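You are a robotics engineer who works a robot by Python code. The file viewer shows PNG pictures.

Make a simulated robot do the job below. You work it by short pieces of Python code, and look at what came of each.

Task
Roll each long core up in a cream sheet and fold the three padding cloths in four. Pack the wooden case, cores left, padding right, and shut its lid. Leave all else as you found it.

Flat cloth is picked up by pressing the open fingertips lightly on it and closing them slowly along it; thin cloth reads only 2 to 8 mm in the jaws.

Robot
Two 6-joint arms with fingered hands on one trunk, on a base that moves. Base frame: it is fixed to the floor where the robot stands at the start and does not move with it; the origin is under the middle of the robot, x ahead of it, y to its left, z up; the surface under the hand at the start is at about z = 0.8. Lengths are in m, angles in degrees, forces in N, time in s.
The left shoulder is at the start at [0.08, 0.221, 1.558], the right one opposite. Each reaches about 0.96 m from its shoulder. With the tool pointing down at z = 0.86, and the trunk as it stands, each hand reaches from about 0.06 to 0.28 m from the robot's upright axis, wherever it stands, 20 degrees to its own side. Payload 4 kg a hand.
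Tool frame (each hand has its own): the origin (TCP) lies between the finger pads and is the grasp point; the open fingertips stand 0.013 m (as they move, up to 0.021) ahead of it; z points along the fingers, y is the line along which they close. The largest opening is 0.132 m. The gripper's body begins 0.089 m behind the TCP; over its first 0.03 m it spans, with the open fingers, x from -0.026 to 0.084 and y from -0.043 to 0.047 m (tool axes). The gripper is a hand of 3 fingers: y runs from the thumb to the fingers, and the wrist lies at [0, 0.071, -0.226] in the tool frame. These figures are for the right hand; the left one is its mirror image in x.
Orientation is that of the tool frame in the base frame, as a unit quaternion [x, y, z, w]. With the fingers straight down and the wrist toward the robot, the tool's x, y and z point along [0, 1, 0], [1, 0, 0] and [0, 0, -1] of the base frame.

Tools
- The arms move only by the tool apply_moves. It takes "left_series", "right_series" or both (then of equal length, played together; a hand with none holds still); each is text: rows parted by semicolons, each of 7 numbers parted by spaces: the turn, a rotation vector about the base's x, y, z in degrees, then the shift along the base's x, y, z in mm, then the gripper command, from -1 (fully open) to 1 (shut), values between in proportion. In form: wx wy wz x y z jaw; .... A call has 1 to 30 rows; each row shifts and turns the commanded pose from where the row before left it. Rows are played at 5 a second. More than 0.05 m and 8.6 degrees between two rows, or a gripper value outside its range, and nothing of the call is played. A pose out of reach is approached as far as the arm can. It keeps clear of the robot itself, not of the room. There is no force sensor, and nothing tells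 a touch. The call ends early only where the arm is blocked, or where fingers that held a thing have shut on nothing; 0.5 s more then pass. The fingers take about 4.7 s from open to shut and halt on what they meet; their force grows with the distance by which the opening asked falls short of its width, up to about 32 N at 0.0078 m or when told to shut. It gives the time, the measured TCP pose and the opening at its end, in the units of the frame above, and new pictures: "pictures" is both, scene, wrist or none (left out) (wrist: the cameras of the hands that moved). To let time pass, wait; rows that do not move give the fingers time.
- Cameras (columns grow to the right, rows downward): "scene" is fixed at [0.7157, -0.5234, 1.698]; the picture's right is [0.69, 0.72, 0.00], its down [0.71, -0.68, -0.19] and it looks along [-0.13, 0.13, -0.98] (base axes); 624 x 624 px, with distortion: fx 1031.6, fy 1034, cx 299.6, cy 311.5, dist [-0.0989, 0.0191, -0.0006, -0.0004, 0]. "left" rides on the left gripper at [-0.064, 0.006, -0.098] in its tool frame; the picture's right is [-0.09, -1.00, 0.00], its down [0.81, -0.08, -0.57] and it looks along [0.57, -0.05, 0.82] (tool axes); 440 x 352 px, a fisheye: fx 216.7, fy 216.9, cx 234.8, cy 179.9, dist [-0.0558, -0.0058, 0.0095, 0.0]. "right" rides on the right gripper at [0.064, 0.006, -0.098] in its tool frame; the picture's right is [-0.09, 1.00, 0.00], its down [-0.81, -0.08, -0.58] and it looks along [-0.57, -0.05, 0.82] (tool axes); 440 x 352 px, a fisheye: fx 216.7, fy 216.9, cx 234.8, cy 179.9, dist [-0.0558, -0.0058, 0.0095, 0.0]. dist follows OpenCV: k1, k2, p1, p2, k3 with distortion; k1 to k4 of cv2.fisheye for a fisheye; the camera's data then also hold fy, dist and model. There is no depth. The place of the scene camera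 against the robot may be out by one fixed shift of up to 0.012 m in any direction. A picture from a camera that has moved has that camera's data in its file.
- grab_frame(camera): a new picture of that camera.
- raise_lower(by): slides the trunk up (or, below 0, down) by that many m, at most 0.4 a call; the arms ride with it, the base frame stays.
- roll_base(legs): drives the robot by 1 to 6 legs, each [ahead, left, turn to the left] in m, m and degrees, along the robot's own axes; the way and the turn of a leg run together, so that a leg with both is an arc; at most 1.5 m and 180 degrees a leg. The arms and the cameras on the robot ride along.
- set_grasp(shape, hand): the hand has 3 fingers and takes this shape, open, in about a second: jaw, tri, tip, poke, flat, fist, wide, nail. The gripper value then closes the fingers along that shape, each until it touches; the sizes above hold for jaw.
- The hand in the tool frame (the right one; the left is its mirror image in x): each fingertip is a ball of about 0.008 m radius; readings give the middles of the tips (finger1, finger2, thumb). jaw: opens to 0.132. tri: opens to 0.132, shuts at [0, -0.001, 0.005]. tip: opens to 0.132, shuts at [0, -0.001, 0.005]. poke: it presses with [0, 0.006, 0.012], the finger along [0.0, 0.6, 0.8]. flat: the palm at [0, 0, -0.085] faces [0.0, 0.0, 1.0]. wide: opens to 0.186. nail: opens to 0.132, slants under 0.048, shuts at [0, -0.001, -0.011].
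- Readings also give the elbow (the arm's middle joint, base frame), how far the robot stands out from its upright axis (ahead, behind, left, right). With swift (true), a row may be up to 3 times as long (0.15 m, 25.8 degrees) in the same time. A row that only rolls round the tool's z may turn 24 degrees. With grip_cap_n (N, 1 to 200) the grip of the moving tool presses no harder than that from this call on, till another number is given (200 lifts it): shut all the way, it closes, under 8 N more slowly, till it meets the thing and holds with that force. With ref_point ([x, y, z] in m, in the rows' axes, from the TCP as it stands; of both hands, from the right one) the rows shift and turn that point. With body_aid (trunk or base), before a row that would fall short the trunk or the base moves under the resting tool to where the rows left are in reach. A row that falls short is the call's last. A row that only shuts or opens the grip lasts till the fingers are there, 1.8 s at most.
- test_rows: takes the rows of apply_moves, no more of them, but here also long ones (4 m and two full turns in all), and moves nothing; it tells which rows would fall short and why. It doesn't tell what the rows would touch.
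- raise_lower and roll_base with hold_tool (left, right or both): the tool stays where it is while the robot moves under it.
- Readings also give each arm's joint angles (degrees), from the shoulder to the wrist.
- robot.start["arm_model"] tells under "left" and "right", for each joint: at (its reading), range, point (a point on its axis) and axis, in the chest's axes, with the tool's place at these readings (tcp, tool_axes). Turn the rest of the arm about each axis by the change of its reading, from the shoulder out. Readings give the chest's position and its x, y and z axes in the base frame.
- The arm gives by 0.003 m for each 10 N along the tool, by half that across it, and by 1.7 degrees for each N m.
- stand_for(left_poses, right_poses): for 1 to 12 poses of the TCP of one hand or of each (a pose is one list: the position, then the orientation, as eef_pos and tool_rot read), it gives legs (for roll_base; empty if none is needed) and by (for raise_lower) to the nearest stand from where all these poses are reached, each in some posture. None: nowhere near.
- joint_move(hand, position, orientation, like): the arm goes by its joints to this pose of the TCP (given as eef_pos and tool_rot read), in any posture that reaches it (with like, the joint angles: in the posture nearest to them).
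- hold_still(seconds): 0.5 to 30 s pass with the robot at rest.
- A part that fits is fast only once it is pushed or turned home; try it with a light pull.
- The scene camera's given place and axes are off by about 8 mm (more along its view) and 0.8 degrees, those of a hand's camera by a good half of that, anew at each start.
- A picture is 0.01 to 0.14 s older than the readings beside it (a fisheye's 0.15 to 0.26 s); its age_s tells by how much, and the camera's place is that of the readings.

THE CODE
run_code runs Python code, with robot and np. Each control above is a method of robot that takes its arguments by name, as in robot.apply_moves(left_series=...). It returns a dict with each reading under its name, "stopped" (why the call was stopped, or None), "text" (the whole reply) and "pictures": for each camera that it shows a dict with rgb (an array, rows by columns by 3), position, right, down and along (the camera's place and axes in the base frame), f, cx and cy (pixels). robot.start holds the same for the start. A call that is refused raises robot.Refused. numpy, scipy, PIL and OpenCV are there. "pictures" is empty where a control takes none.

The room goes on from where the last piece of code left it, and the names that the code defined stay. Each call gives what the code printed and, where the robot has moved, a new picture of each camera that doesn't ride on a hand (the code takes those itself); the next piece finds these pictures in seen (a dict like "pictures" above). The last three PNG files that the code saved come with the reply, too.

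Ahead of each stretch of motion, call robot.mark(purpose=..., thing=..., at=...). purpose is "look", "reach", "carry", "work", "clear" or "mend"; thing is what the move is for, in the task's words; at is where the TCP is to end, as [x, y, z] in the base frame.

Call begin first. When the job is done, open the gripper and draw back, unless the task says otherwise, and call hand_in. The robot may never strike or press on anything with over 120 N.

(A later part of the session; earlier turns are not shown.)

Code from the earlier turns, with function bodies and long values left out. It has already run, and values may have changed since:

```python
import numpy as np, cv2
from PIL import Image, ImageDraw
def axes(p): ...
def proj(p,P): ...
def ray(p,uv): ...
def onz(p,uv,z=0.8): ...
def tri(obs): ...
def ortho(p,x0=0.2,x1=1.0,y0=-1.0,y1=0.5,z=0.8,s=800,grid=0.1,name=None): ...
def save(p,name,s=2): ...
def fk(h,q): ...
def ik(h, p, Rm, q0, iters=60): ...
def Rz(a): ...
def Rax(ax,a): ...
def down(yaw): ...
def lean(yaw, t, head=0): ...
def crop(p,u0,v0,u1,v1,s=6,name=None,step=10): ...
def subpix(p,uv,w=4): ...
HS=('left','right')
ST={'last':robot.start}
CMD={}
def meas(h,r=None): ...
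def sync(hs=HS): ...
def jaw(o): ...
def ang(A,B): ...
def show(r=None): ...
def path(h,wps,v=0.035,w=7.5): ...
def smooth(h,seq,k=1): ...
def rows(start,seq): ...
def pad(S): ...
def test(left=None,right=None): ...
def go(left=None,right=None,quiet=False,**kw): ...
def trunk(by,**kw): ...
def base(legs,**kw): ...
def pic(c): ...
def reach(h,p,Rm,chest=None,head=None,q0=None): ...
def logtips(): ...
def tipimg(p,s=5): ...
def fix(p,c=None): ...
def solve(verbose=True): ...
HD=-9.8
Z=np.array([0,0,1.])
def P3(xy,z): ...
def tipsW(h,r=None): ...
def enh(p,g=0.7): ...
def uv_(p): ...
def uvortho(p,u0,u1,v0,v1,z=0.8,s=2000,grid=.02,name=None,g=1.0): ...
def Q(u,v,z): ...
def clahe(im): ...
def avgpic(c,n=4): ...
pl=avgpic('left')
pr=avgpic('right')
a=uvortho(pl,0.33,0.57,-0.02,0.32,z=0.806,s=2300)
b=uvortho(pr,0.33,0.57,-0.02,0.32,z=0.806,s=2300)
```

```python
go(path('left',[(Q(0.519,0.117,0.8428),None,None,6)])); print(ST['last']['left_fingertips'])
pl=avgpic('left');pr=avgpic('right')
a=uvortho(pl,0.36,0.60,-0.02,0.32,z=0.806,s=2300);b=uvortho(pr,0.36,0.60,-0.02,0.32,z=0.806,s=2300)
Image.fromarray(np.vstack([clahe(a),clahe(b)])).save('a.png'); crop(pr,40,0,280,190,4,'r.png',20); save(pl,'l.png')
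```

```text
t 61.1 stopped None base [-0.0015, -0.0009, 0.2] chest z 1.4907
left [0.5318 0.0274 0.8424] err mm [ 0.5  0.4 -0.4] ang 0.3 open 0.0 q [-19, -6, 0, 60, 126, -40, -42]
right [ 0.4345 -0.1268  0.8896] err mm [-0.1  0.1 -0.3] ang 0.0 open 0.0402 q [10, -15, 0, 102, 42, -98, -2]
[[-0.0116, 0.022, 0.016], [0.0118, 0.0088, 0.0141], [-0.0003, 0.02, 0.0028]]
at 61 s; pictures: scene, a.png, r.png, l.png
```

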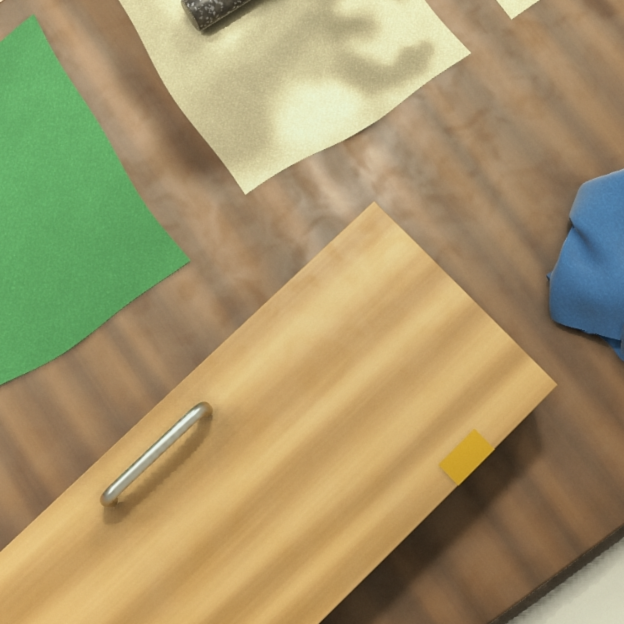

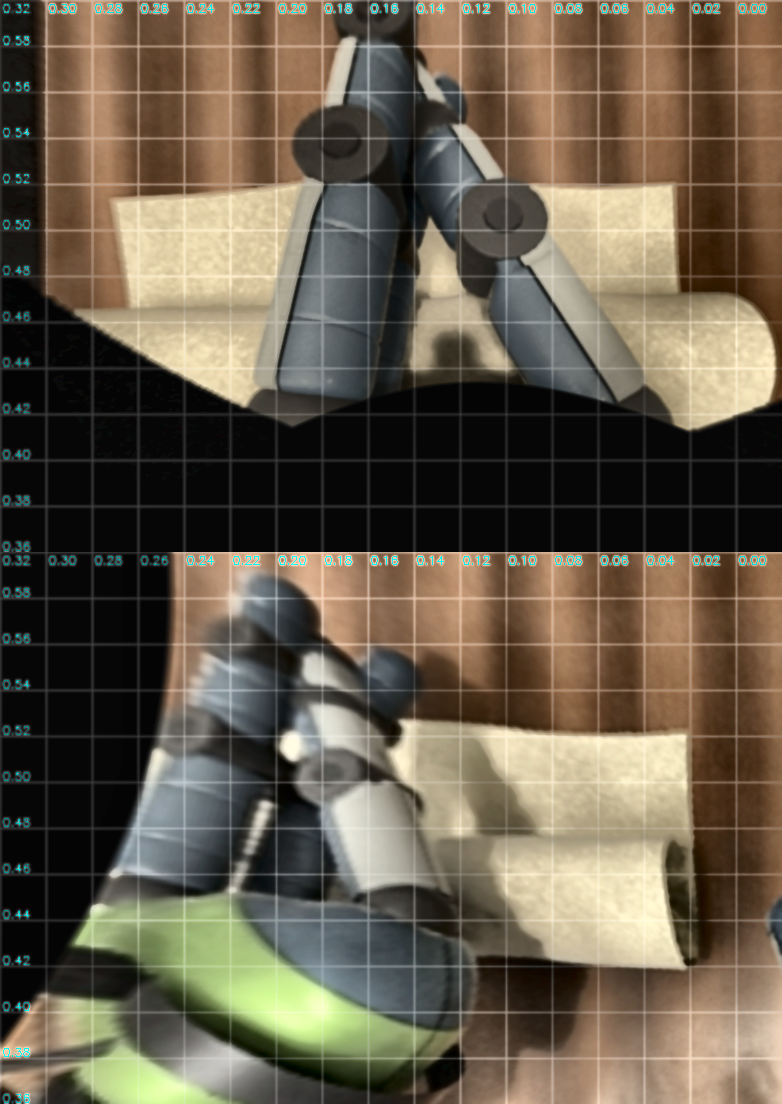

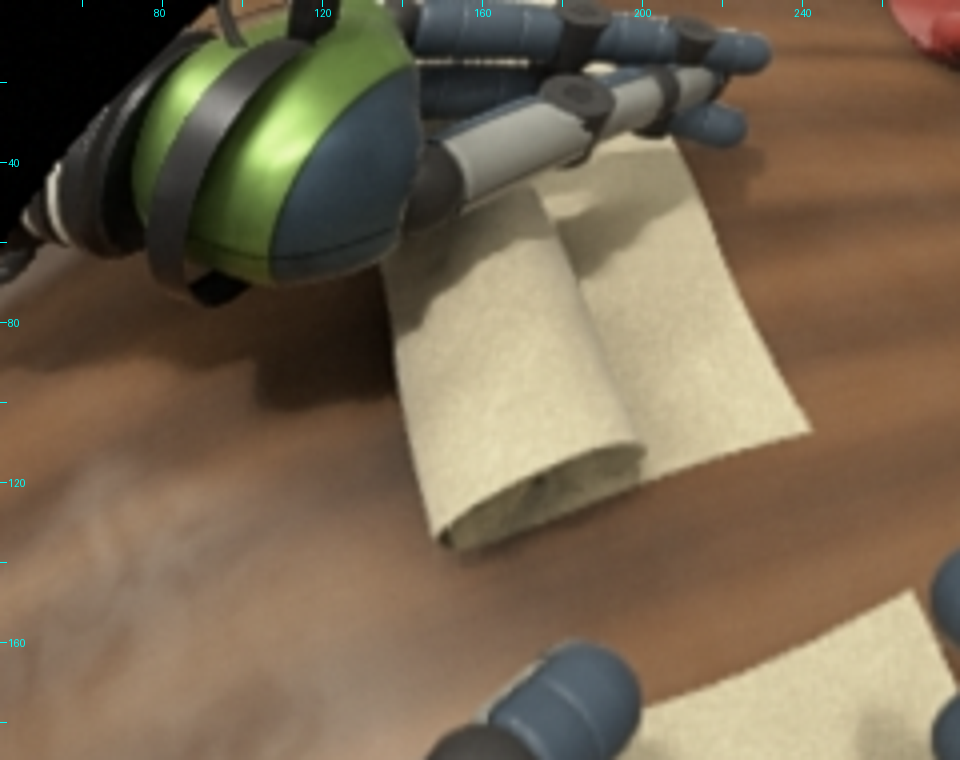

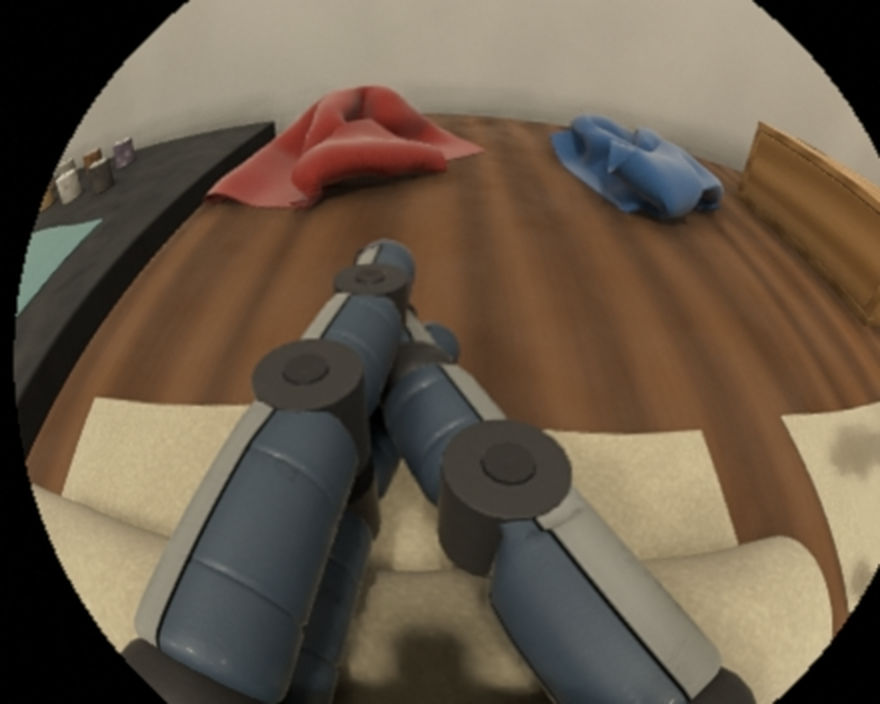

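```python
go(path('left',[(Q(0.515,0.119,0.858),None,None,2),(Q(0.452,0.122,0.867),None,None,3),(Q(0.444,0.122,0.8535),None,None,3)])); print(ST['last']['left_fingertips'])
pl=avgpic('left');pr=avgpic('right')
a=uvortho(pl,0.36,0.60,-0.02,0.32,z=0.815,s=2300);b=uvortho(pr,0.36,0.60,-0.02,0.32,z=0.815,s=2300)
Image.fromarray(np.vstack([clahe(a),clahe(b)])).save('a.png'); crop(pr,40,0,280,190,4,'r.png',20)
```

```text
t 63.7 stopped None base [-0.0015, -0.0009, 0.2] chest z 1.4908
left [0.4588 0.0453 0.8541] err mm [0.5 0.7 0.6] ang 0.2 open 0.0 q [-21, -17, 0, 72, 129, -39, -44]
right [ 0.4346 -0.1269  0.8895] err mm [ 0.   0.  -0.4] ang 0.0 open 0.0402 q [10, -15, 0, 102, 42, -98, -2]
[[-0.0121, 0.0228, 0.0165], [0.0125, 0.0143, 0.0107], [0.0002, 0.0249, 0.0002]]
at 65 s; pictures: scene, a.png, r.png
```

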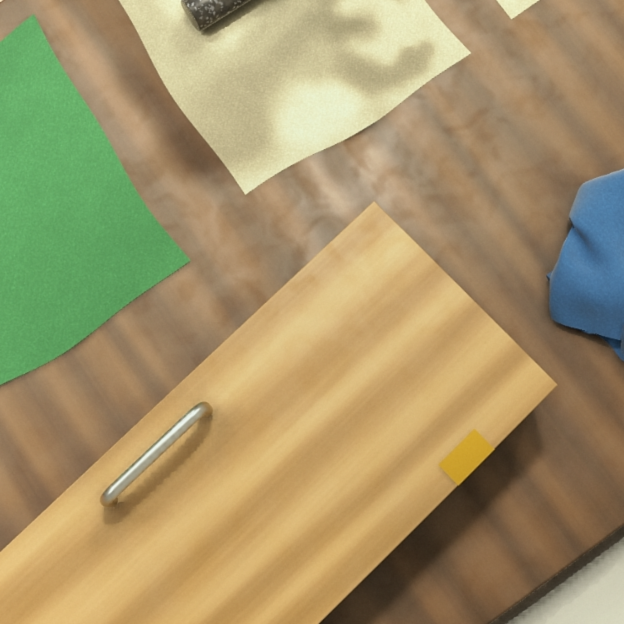

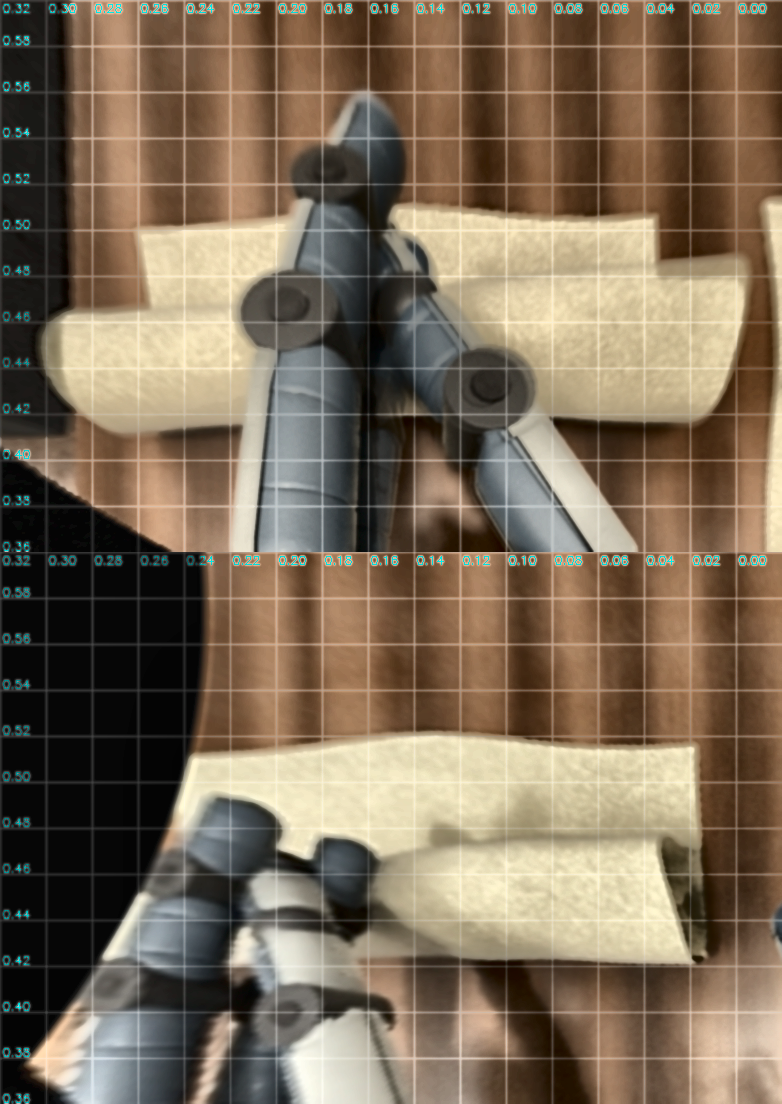

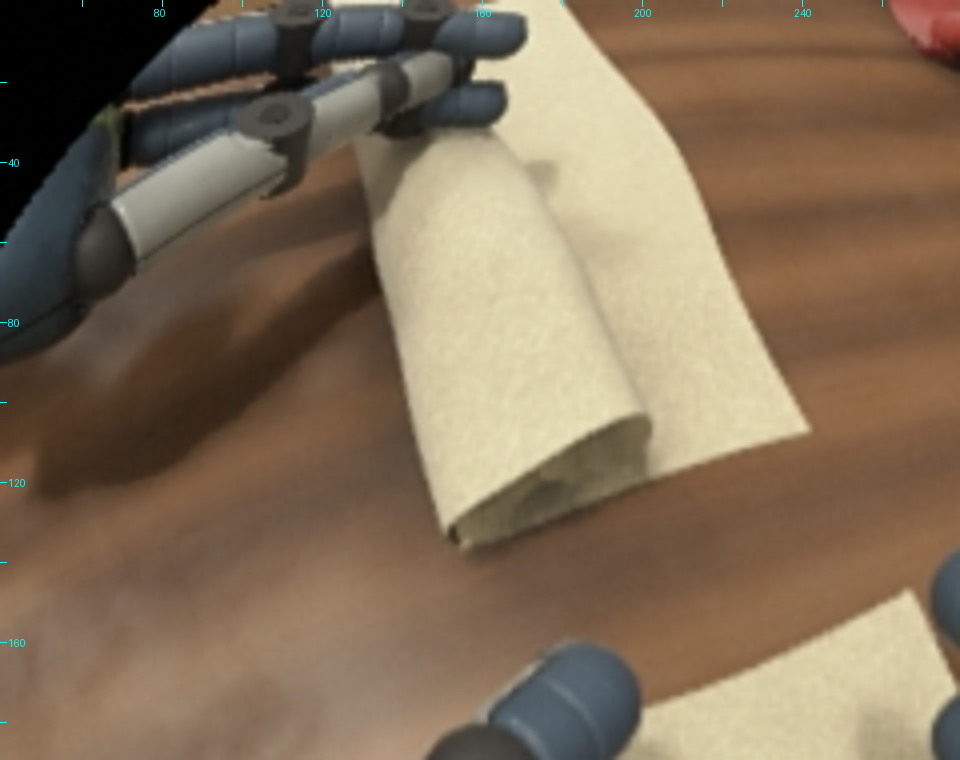

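```python
robot.mark(purpose='work',thing='roll the tan core up in its sheet',at=Q(0.605,0.122,0.842).tolist())
go(path('left',[(Q(0.526,0.122,0.8476),None,None,7),(Q(0.605,0.122,0.8418),None,None,6)])); print(ST['last']['left_fingertips'])
pl=avgpic('left');pr=avgpic('right')
b=uvortho(pr,0.42,0.66,-0.02,0.32,z=0.815,s=2300)
Image.fromarray(b).save('a.png'); crop(pr,100,0,340,190,4,'r.png',20); save(pl,'l.png')
```

```text
t 67.7 stopped None base [-0.0015, -0.0009, 0.2] chest z 1.4907
left [0.6181 0.018  0.8413] err mm [ 1.2  0.8 -0.5] ang 0.3 open 0.0 q [-16, 9, 0, 42, 126, -44, -44]
right [ 0.4349 -0.1268  0.8894] err mm [ 0.3  0.1 -0.5] ang 0.0 open 0.0402 q [10, -15, 0, 102, 42, -98, -2]
[[-0.0119, 0.0197, 0.0168], [0.012, 0.0101, 0.0142], [-0.0005, 0.0233, 0.0007]]
at 68 s; pictures: scene, a.png, r.png, l.png
```

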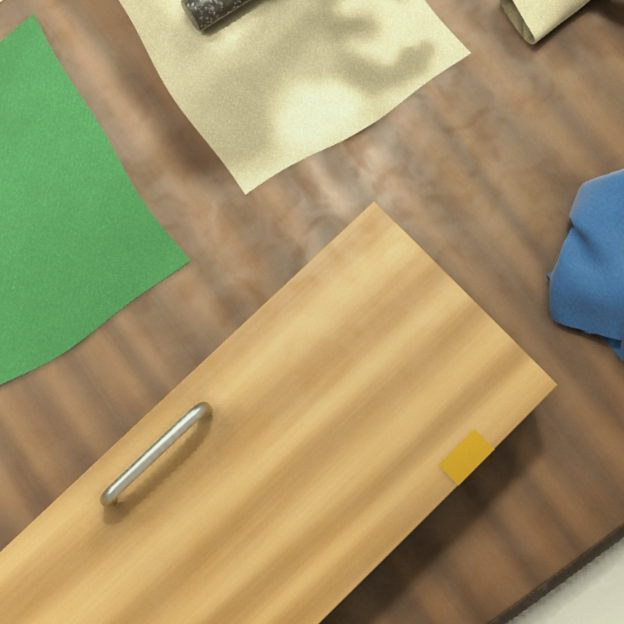

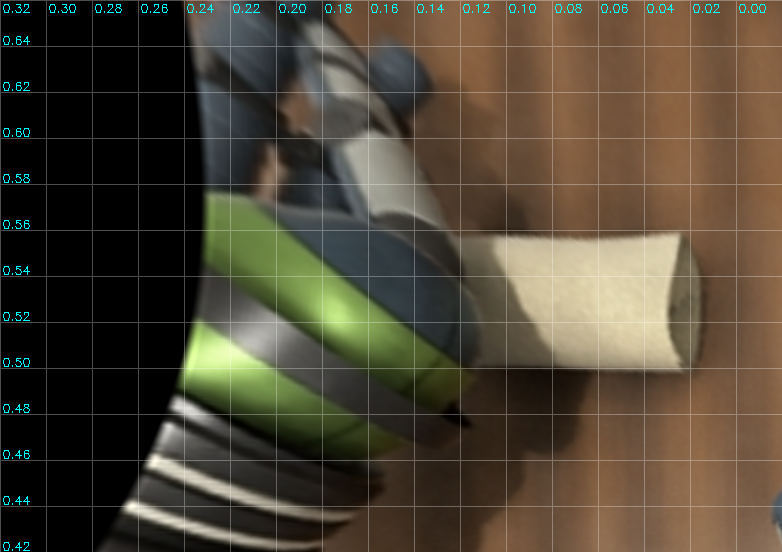

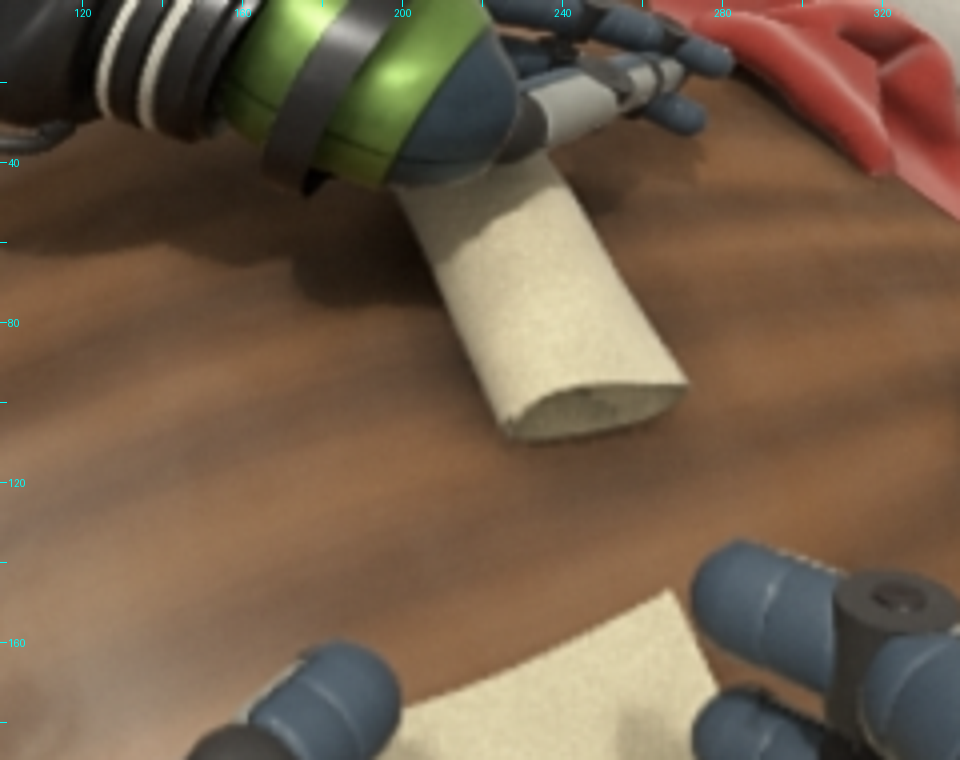

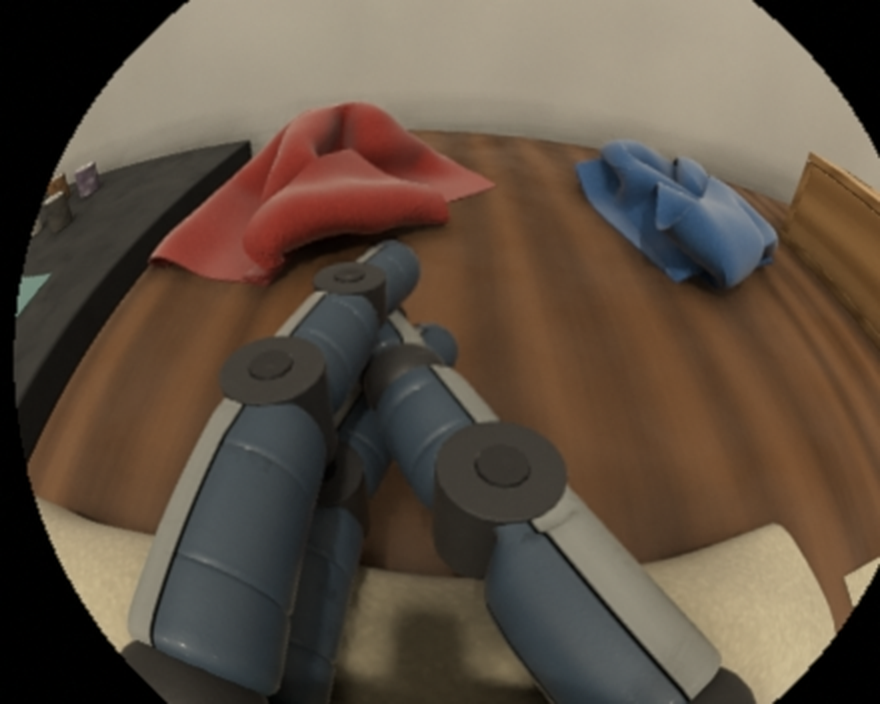

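```python
def leg_to(xy,hd):
    x,y,h=ST['last']['robot x, y, heading']; t=hd-h
    D=np.array(xy[:2])-[x,y]; a=np.radians(-(h+t/2)); k=1 if abs(t)<1e-3 else np.radians(t/2)/np.sin(np.radians(t/2))
    return [float(k*(D[0]*np.cos(a)-D[1]*np.sin(a))),float(k*(D[0]*np.sin(a)+D[1]*np.cos(a))),float(t)]
def shape(h,s):
    r=robot.set_grasp(shape=s,hand=h); ST['last']=r; CMD[h][2]=0.132; print(h,r[h+'_shape'],r[h+'_opening'],r[h+'_fingertips'])
robot.mark(purpose='clear',thing='the rolled tan core',at=(CMD['left'][0]+0.075*Z).tolist())
trunk(0.075)
shape('left','jaw')
pl=avgpic('left',2); pr=avgpic('right',2); plA=pl
robot.mark(purpose='reach',thing='the second cream sheet',at=Q(0.31,-0.05,0.826).tolist())
lg=leg_to(Q(0.0,-0.155,0),HD); print(lg)
base([lg]); print(ST['last']['text'][-300:])
pl=avgpic('left',2); pr=avgpic('right',2); save(pl,'l.png'); save(pr,'r.png')
uvortho(pr,0.2,0.6,-0.36,0.04,z=0.802,s=2000,name='a.png')
```

```text
t 69.3 stopped None base [-0.0016, -0.0009, 0.2] chest z 1.5652
left [0.6171 0.0177 0.9157] err mm [0. 0. 0.] ang 0.0 open 0.0 q [-16, 10, 0, 41, 126, -44, -45]
right [ 0.4351 -0.1276  0.9645] err mm [0. 0. 0.] ang 0.0 open 0.0402 q [10, -15, 0, 102, 42, -98, -2]
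left jaw 0.1276 [[-0.0123, 0.0742, 0.0055], [0.0114, 0.0748, 0.0016], [0.0004, -0.0682, 0.008]]
[-0.01200529339867348, -0.15357429840120954, -10.0]
t 72.5 stopped None base [-0.0263, -0.1507, -10.0] chest z 1.565
left [ 0.586  -0.2374  0.9162] err mm [0. 0. 0.] ang 0.0 open 0.1309 q [-16, 10, 0, 41, 127, -44, -45]
right [ 0.3813 -0.3489  0.9647] err mm [0. 0. 0.] ang 0.0 open 0.0402 q [10, -15, 0, 102, 42, -98, -2]
.0]
right_elbow: [-0.04, -0.362, 1.193]
trunk travel left (down, up): [-0.818, 0.022]
robot x, y, heading: [-0.0263, -0.1507, -10.0]
stands out: [0.65, 0.29, 0.31, 0.33]
chest position: [-0.0228, -0.1501, 1.565]
chest axes: [[0.9851, -0.172, -0.0016], [0.172, 0.9851, -0.0005], [0.0016, 0.0002, 1.0]]
at 72 s; pictures: scene, l.png, r.png, a.png
```

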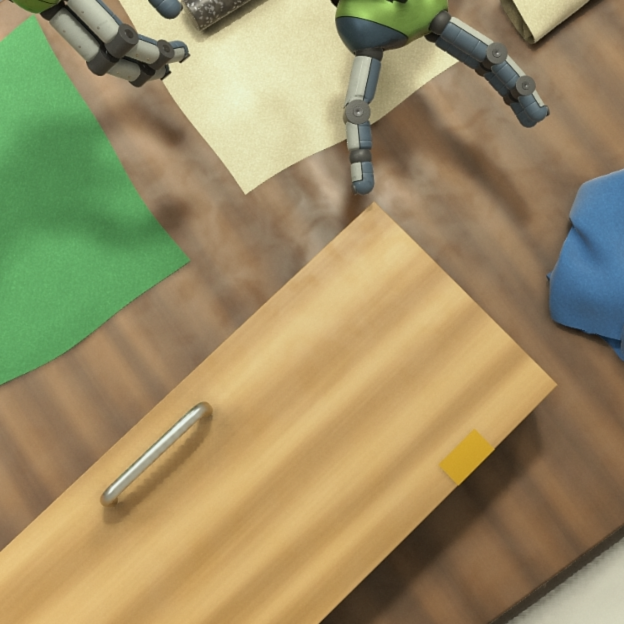

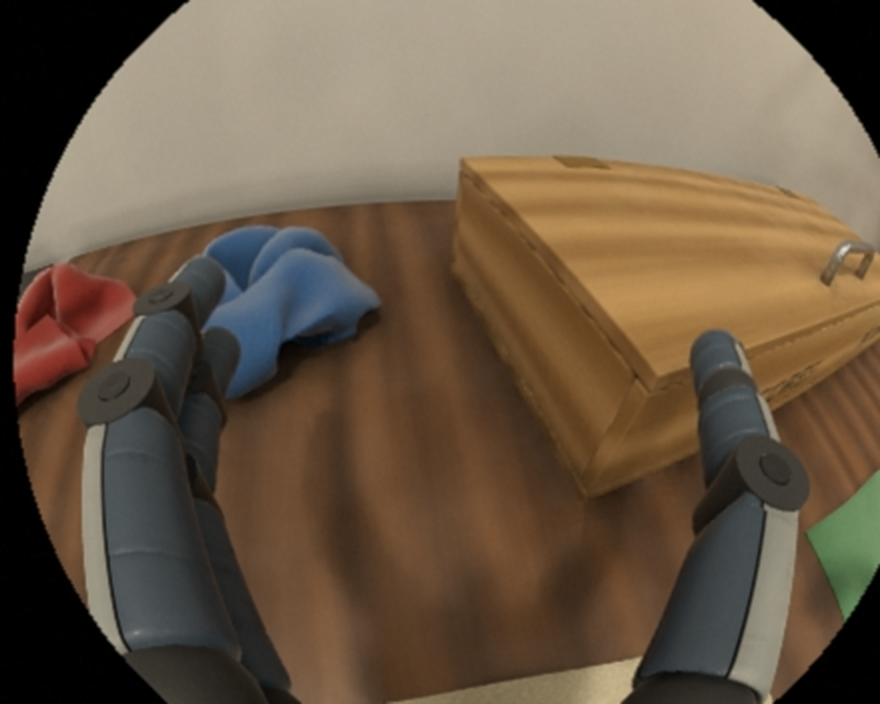

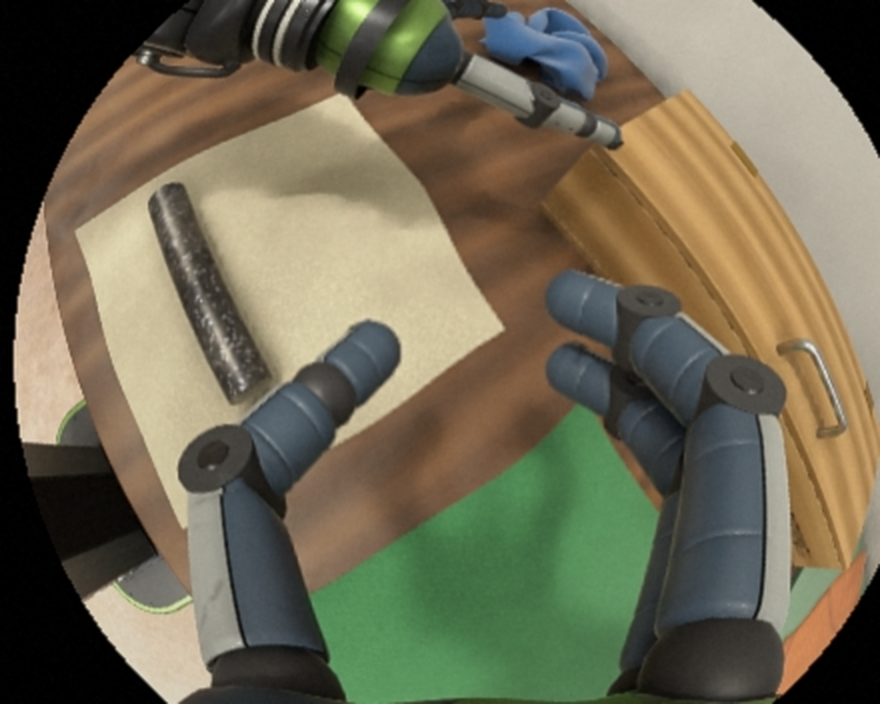

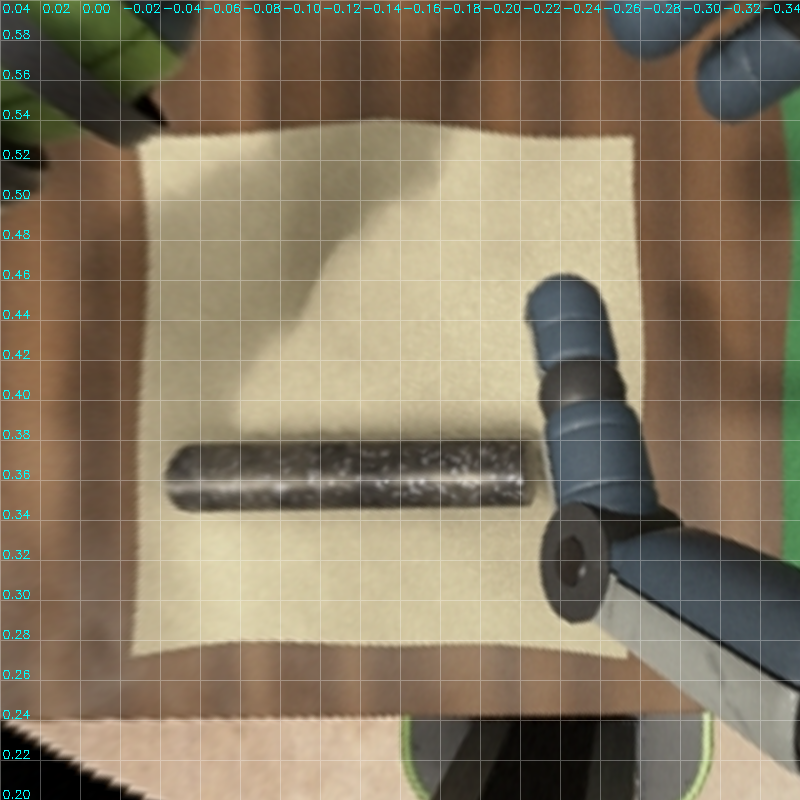

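```python
print('core ends',uv_(onz(fix(pr),[[84,99],[125,194]],0.817)))
Rp=lean(HD,2.5,HD)
cl=CMD['left'][0]; cr=CMD['right'][0]
sl=smooth('left',path('left',[(Q(0.36,-0.046,0.875),lean(HD,16,HD),0.042,17),(Q(0.315,-0.046,0.842),lean(HD,4,HD),0.04,3),(Q(0.311,-0.046,0.824),Rp,None,2)]))
sr=smooth('right',path('right',[(Q(0.34,-0.265,0.875),lean(HD,14,HD),None,17),(Q(0.313,-0.254,0.842),lean(HD,4,HD),None,3),(Q(0.311,-0.254,0.824),Rp,None,2)]))
t=test(sl,sr)
q=ST['last']['left_joint angles']
for s in sl[::2]:
    q,e=reach('left',s[0],s[1],q0=q); print(q.round(),round(e,4))
```

```text
core ends [[ 0.3643 -0.0712]
 [ 0.3657 -0.2267]]
22 rows: every row is in reach
left fingertips at the last pose, as now bent (base frame): [[0.369, -0.124, 0.823], [0.373, -0.1, 0.823], [0.224, -0.087, 0.817]]
right fingertips at the last pose, as now bent (base frame): [[0.292, -0.297, 0.82], [0.288, -0.32, 0.82], [0.234, -0.299, 0.819]]
[-14.   6.   0.  49. 112. -42. -33.] 0.0001
[-11.  -0.   0.  63.  85. -44. -11.] 0.0
[ -9.  -4.   0.  73.  65. -52.   3.] 0.0
[ -8.  -7.   0.  80.  50. -62.  12.] 0.0
[ -9.  -8.   0.  86.  39. -72.  17.] 0.0002
[-11.  -9.   0.  90.  30. -81.  20.] 0.0001
[-13. -10.   0.  92.  23. -90.  21.] 0.0001
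[-17. -10.   0.  93.  15. -98.  22.] 0.0001
[ -22.   -9.    0.   92.    9. -105.   23.] 0.0
[ -22.   -8.    0.   87.   12. -109.   23.] 0.0
[ -22.   -6.    0.   81.   14. -109.   22.] 0.0
at 72 s; pictures: scene
```

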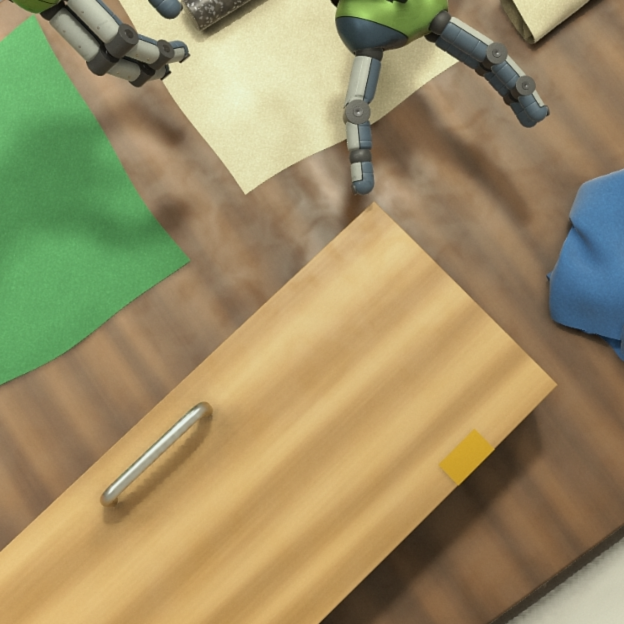

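```python
def tips_model(h,s):
    p,Rm,o=s; y=o/2+0.0085
    return p+np.array([[0.012,y,0.005],[-0.012,y,0.005],[0,-y,0.004]])@Rm.T
print(np.array([tips_model('left',s)[2] for s in sl[:18:2]]).round(3))
go(sl,sr); logtips()
for h in HS: print(uv_(tipsW(h)))
pl=pic('left');pr=pic('right')
a=uvortho(pl,0.24,0.42,-0.16,0.04,z=0.802,s=3000);b=uvortho(pr,0.24,0.42,-0.34,-0.14,z=0.802,s=3000)
Image.fromarray(np.hstack([a,b])).save('a.png')
```

```text
[[ 0.547 -0.297  0.908]
 [ 0.514 -0.272  0.895]
 [ 0.482 -0.246  0.885]
 [ 0.451 -0.22   0.877]
 [ 0.422 -0.194  0.872]
 [ 0.395 -0.169  0.868]
 [ 0.369 -0.145  0.866]
 [ 0.344 -0.122  0.864]
 [ 0.32  -0.103  0.861]]
t 78.0 stopped None base [-0.0263, -0.1506, -10.0] chest z 1.565
left [ 0.2975 -0.0993  0.8245] err mm [-1.1 -1.   0.5] ang 0.2 open 0.0394 q [-22, -7, 0, 80, 14, -108, 22]
right [ 0.263  -0.3035  0.8242] err mm [-0.2 -0.3  0.2] ang 0.3 open 0.0402 q [-22, -6, 0, 80, 14, -108, 22]
left 0.0394 [[-0.0118, 0.028, 0.005], [0.0118, 0.0278, 0.0048], [0.0, -0.0288, 0.0042]]
right 0.0402 [[0.0125, 0.028, 0.0051], [-0.0123, 0.0283, 0.0049], [0.0003, -0.029, 0.0041]]
[[ 0.3383 -0.059 ]
 [ 0.3381 -0.0354]
 [ 0.2815 -0.0472]]
[[ 0.339  -0.2418]
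 [ 0.3393 -0.2666]
 [ 0.2821 -0.254 ]]
at 78 s; pictures: scene, a.png
```

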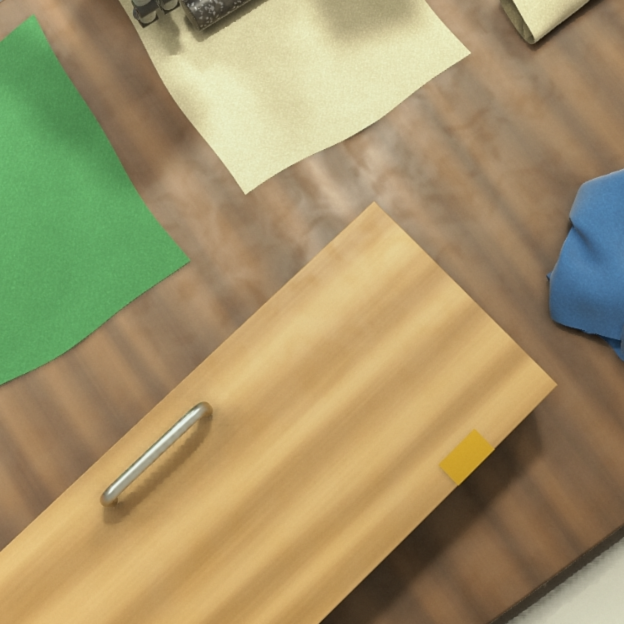

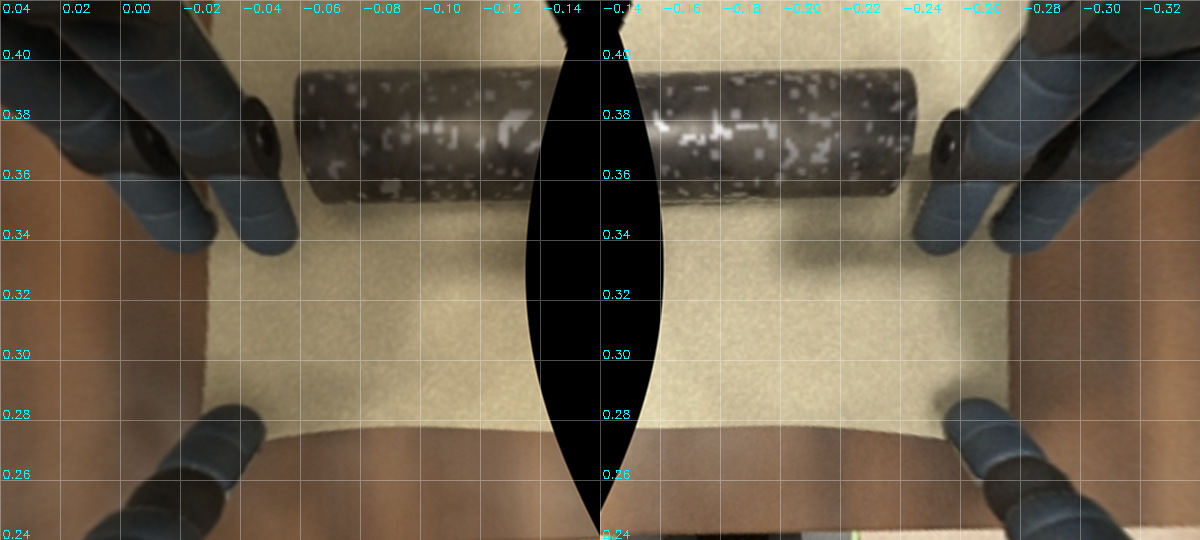

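```python
vL,vR=-0.046,-0.253
robot.mark(purpose='work',thing='pinch the near edge of the second cream sheet',at=Q(0.33,vL,0.813).tolist())
Rp=lean(HD,3,HD)
def pinchB(h,v): return path(h,[(Q(0.311,v,0.817),Rp,None,1),(Q(0.311,v,0.8132),None,None,2),(None,None,None,1),(Q(0.313,v,0.8132),None,0.036,1),(Q(0.330,v,0.8126),None,0.0,8),(None,None,None,2)])
go(pinchB('left',vL),pinchB('right',vR)); logtips()
for h in HS: print(tipsW(h).round(4))
pl=pic('left');pr=pic('right'); save(enh(pl,.85),'l.png'); save(enh(pr,.85),'r.png')
```

```text
t 81.5 stopped None base [-0.0263, -0.1506, -10.0] chest z 1.565
left [ 0.3179 -0.1034  0.8158] err mm [ 0.5 -1.9  3.2] ang 0.1 open 0.0 q [-21, -3, 0, 75, 13, -106, 20]
right [ 0.2815 -0.3065  0.8125] err mm [-0.6 -1.  -0.1] ang 0.3 open 0.0082 q [-21, -3, 0, 74, 13, -106, 21]
left 0.0 [[-0.0122, 0.0049, 0.0057], [0.0128, 0.0028, 0.0066], [-0.0003, -0.0113, 0.0035]]
right 0.0082 [[0.0119, 0.0062, 0.0025], [-0.0124, 0.0073, 0.0039], [0.0009, -0.0048, 0.0007]]
[[ 0.3209 -0.1163  0.8103]
 [ 0.3232 -0.0913  0.8094]
 [ 0.3069 -0.1018  0.8117]]
[[ 0.2897 -0.2958  0.8104]
 [ 0.2868 -0.32    0.809 ]
 [ 0.277  -0.3048  0.8115]]
at 82 s; pictures: scene, l.png, r.png
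```

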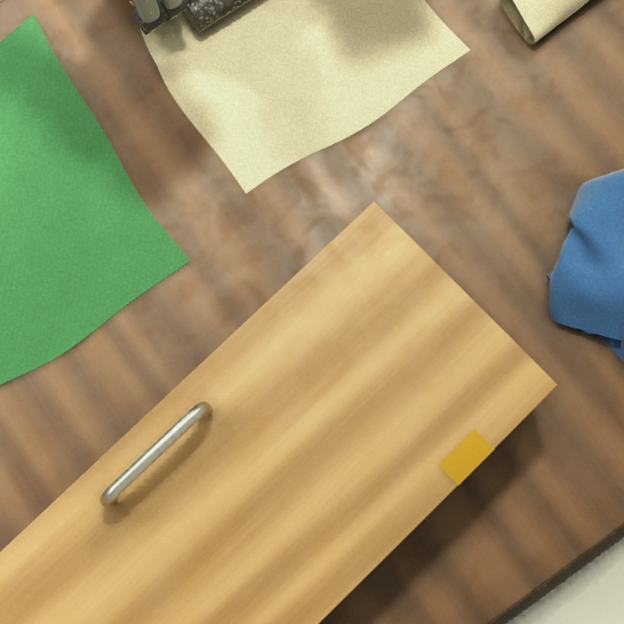

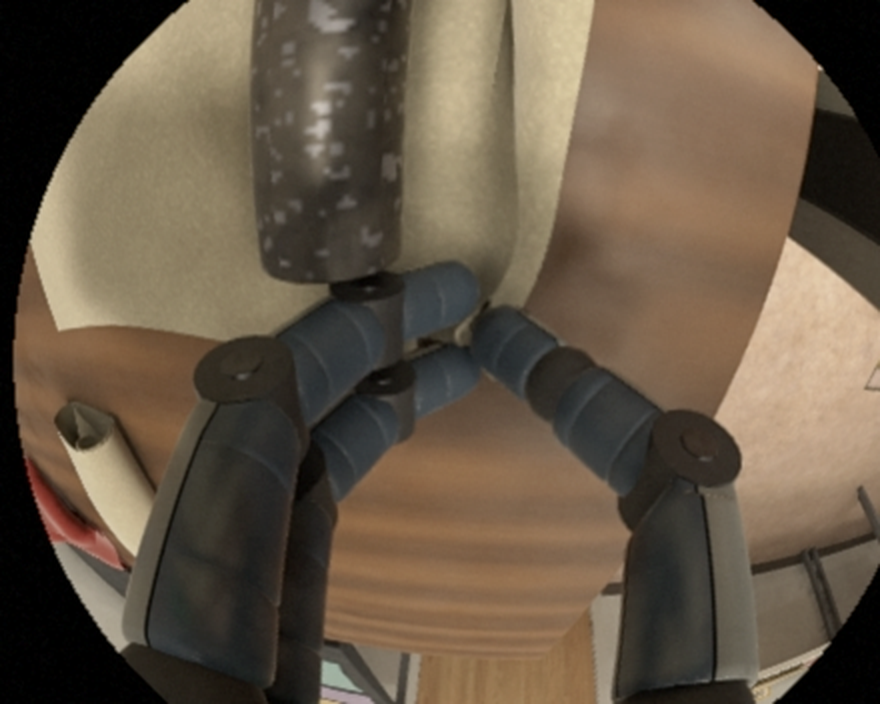

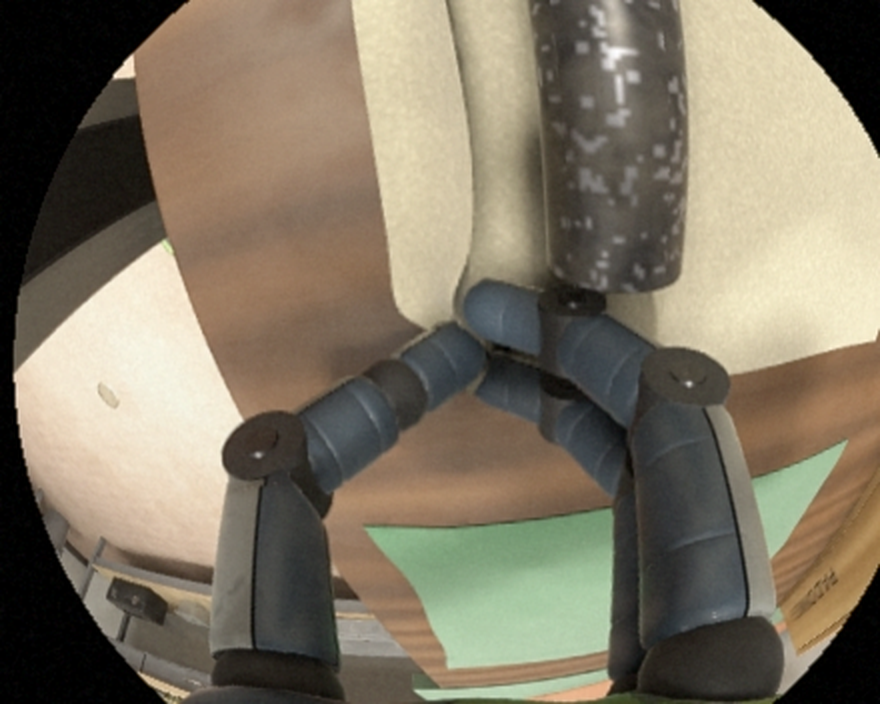

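```python
robot.mark(purpose='work',thing='bring the sheet edge over the dark core',at=Q(0.436,vL,0.829).tolist())
W=[(0.332,0.825,3,2),(0.342,0.846,5,3),(0.362,0.852,8,2),(0.412,0.848,7,5),(0.428,0.8385,6,2),(0.437,0.829,4,2)]
sl=path('left',[(Q(u,vL,z),lean(HD,t,HD),None,n) for u,z,t,n in W]); sr=path('right',[(Q(u,vR,z),lean(HD,t,HD),None,n) for u,z,t,n in W])
t=test(sl,sr)
if 'short' not in t['text']:
    go(sl,sr); logtips()
    pl=pic('left');pr=pic('right'); save(enh(pl,.85),'l.png'); save(enh(pr,.85),'r.png')
```

```text
16 rows: every row is in reach
left fingertips at the last pose, as now bent (base frame): [[0.425, -0.134, 0.825], [0.426, -0.11, 0.825], [0.414, -0.12, 0.826]]
right fingertips at the last pose, as now bent (base frame): [[0.395, -0.314, 0.826], [0.392, -0.338, 0.826], [0.382, -0.324, 0.828]]
t 85.6 stopped None base [-0.0263, -0.1506, -10.0] chest z 1.565
left [ 0.4221 -0.1214  0.83  ] err mm [-0.7 -1.7  1. ] ang 0.1 open 0.0 q [-16, 11, 0, 60, 10, -106, 16]
right [ 0.3868 -0.3248  0.8284] err mm [-0.8 -1.1 -0.6] ang 0.2 open 0.0079 q [-16, 12, 0, 59, 10, -106, 16]
left 0.0 [[-0.0119, 0.0039, 0.005], [0.0121, 0.0023, 0.0052], [0.0004, -0.0074, 0.0028]]
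right 0.0079 [[0.0119, 0.0062, 0.0025], [-0.0118, 0.0059, 0.0034], [0.0009, -0.0048, 0.0007]]
at 86 s; pictures: scene, l.png, r.png
```

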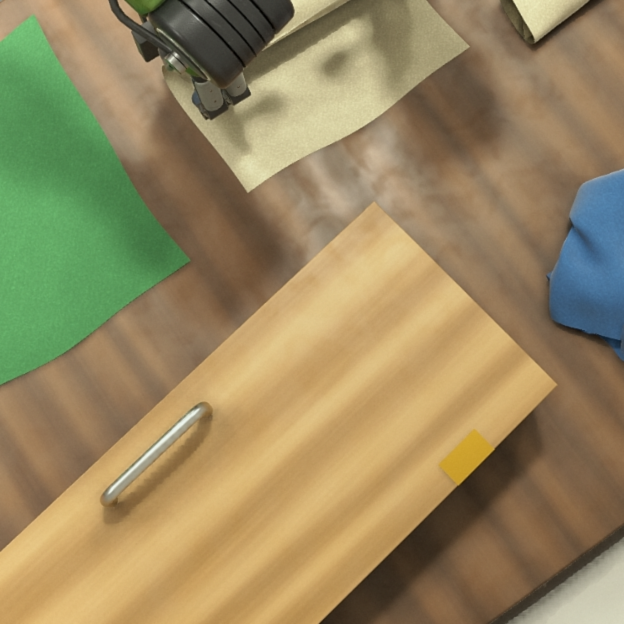

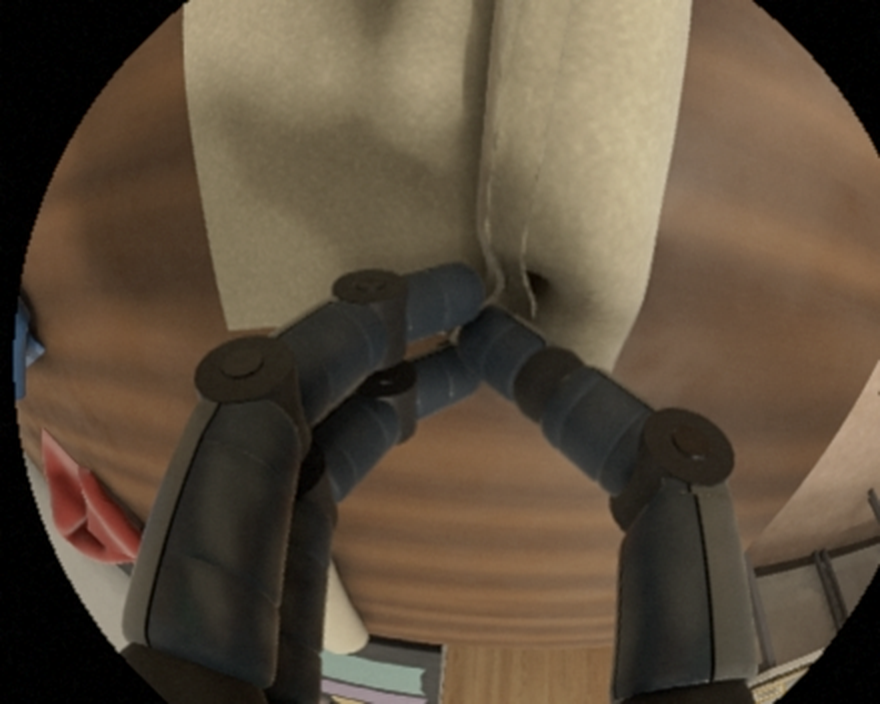

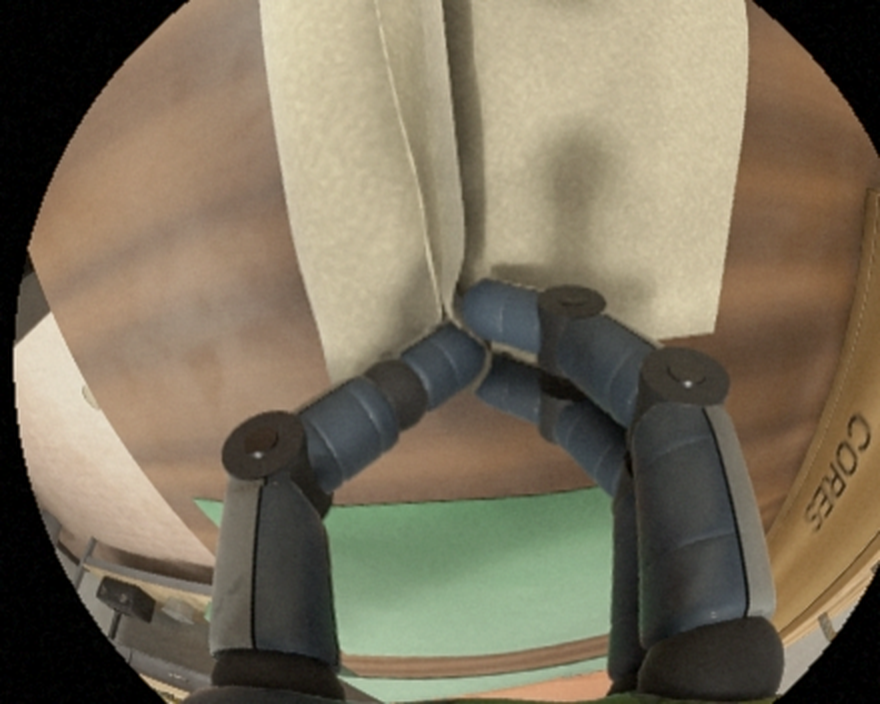

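```python
robot.mark(purpose='clear',thing='second cream sheet',at=Q(0.452,vL+0.01,0.875).tolist())
CMD['left'][2]=0.004; CMD['right'][2]=0.004
sl=path('left',[(Q(0.446,vL,0.828),None,0.016,3),(Q(0.452,vL+0.006,0.842),lean(HD,6,HD),None,2),(Q(0.452,vL+0.01,0.875),lean(HD,14,HD),None,3)])
sr=path('right',[(Q(0.446,vR,0.828),None,0.016,3),(Q(0.452,vR-0.006,0.842),lean(HD,6,HD),None,2),(Q(0.452,vR-0.01,0.875),lean(HD,14,HD),None,3)])
t=test(sl,sr)
if 'short' not in t['text']:
    go(sl,sr); logtips()
    pl=avgpic('left');pr=avgpic('right'); save(enh(pl,.85),'l.png'); save(enh(pr,.85),'r.png')
    a=uvortho(pl,0.34,0.56,-0.18,0.02,z=0.81,s=3000);b=uvortho(pr,0.34,0.56,-0.32,-0.12,z=0.81,s=3000)
    Image.fromarray(np.hstack([clahe(a),clahe(b)])).save('a.png')
```

```text
8 rows: every row is in reach
left fingertips at the last pose, as now bent (base frame): [[0.441, -0.127, 0.872], [0.443, -0.103, 0.871], [0.432, -0.113, 0.871]]
right fingertips at the last pose, as now bent (base frame): [[0.409, -0.326, 0.873], [0.405, -0.35, 0.873], [0.395, -0.336, 0.873]]
t 88.0 stopped None base [-0.0263, -0.1506, -10.0] chest z 1.565
left [ 0.4385 -0.1143  0.8752] err mm [-0.8 -1.9  0.2] ang 0.1 open 0.0185 q [-16, 4, 0, 79, 7, -108, 16]
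right [ 0.4006 -0.3376  0.8748] err mm [-0.  -1.5 -0.2] ang 0.1 open 0.0172 q [-16, 4, 0, 78, 7, -108, 16]
left 0.0185 [[-0.0113, 0.0157, 0.005], [0.0117, 0.0159, 0.0043], [0.0003, -0.018, 0.0041]]
right 0.0172 [[0.0128, 0.0152, 0.005], [-0.0117, 0.0154, 0.0052], [-0.0005, -0.0161, 0.0042]]
at 88 s; pictures: scene, l.png, r.png, a.png
```

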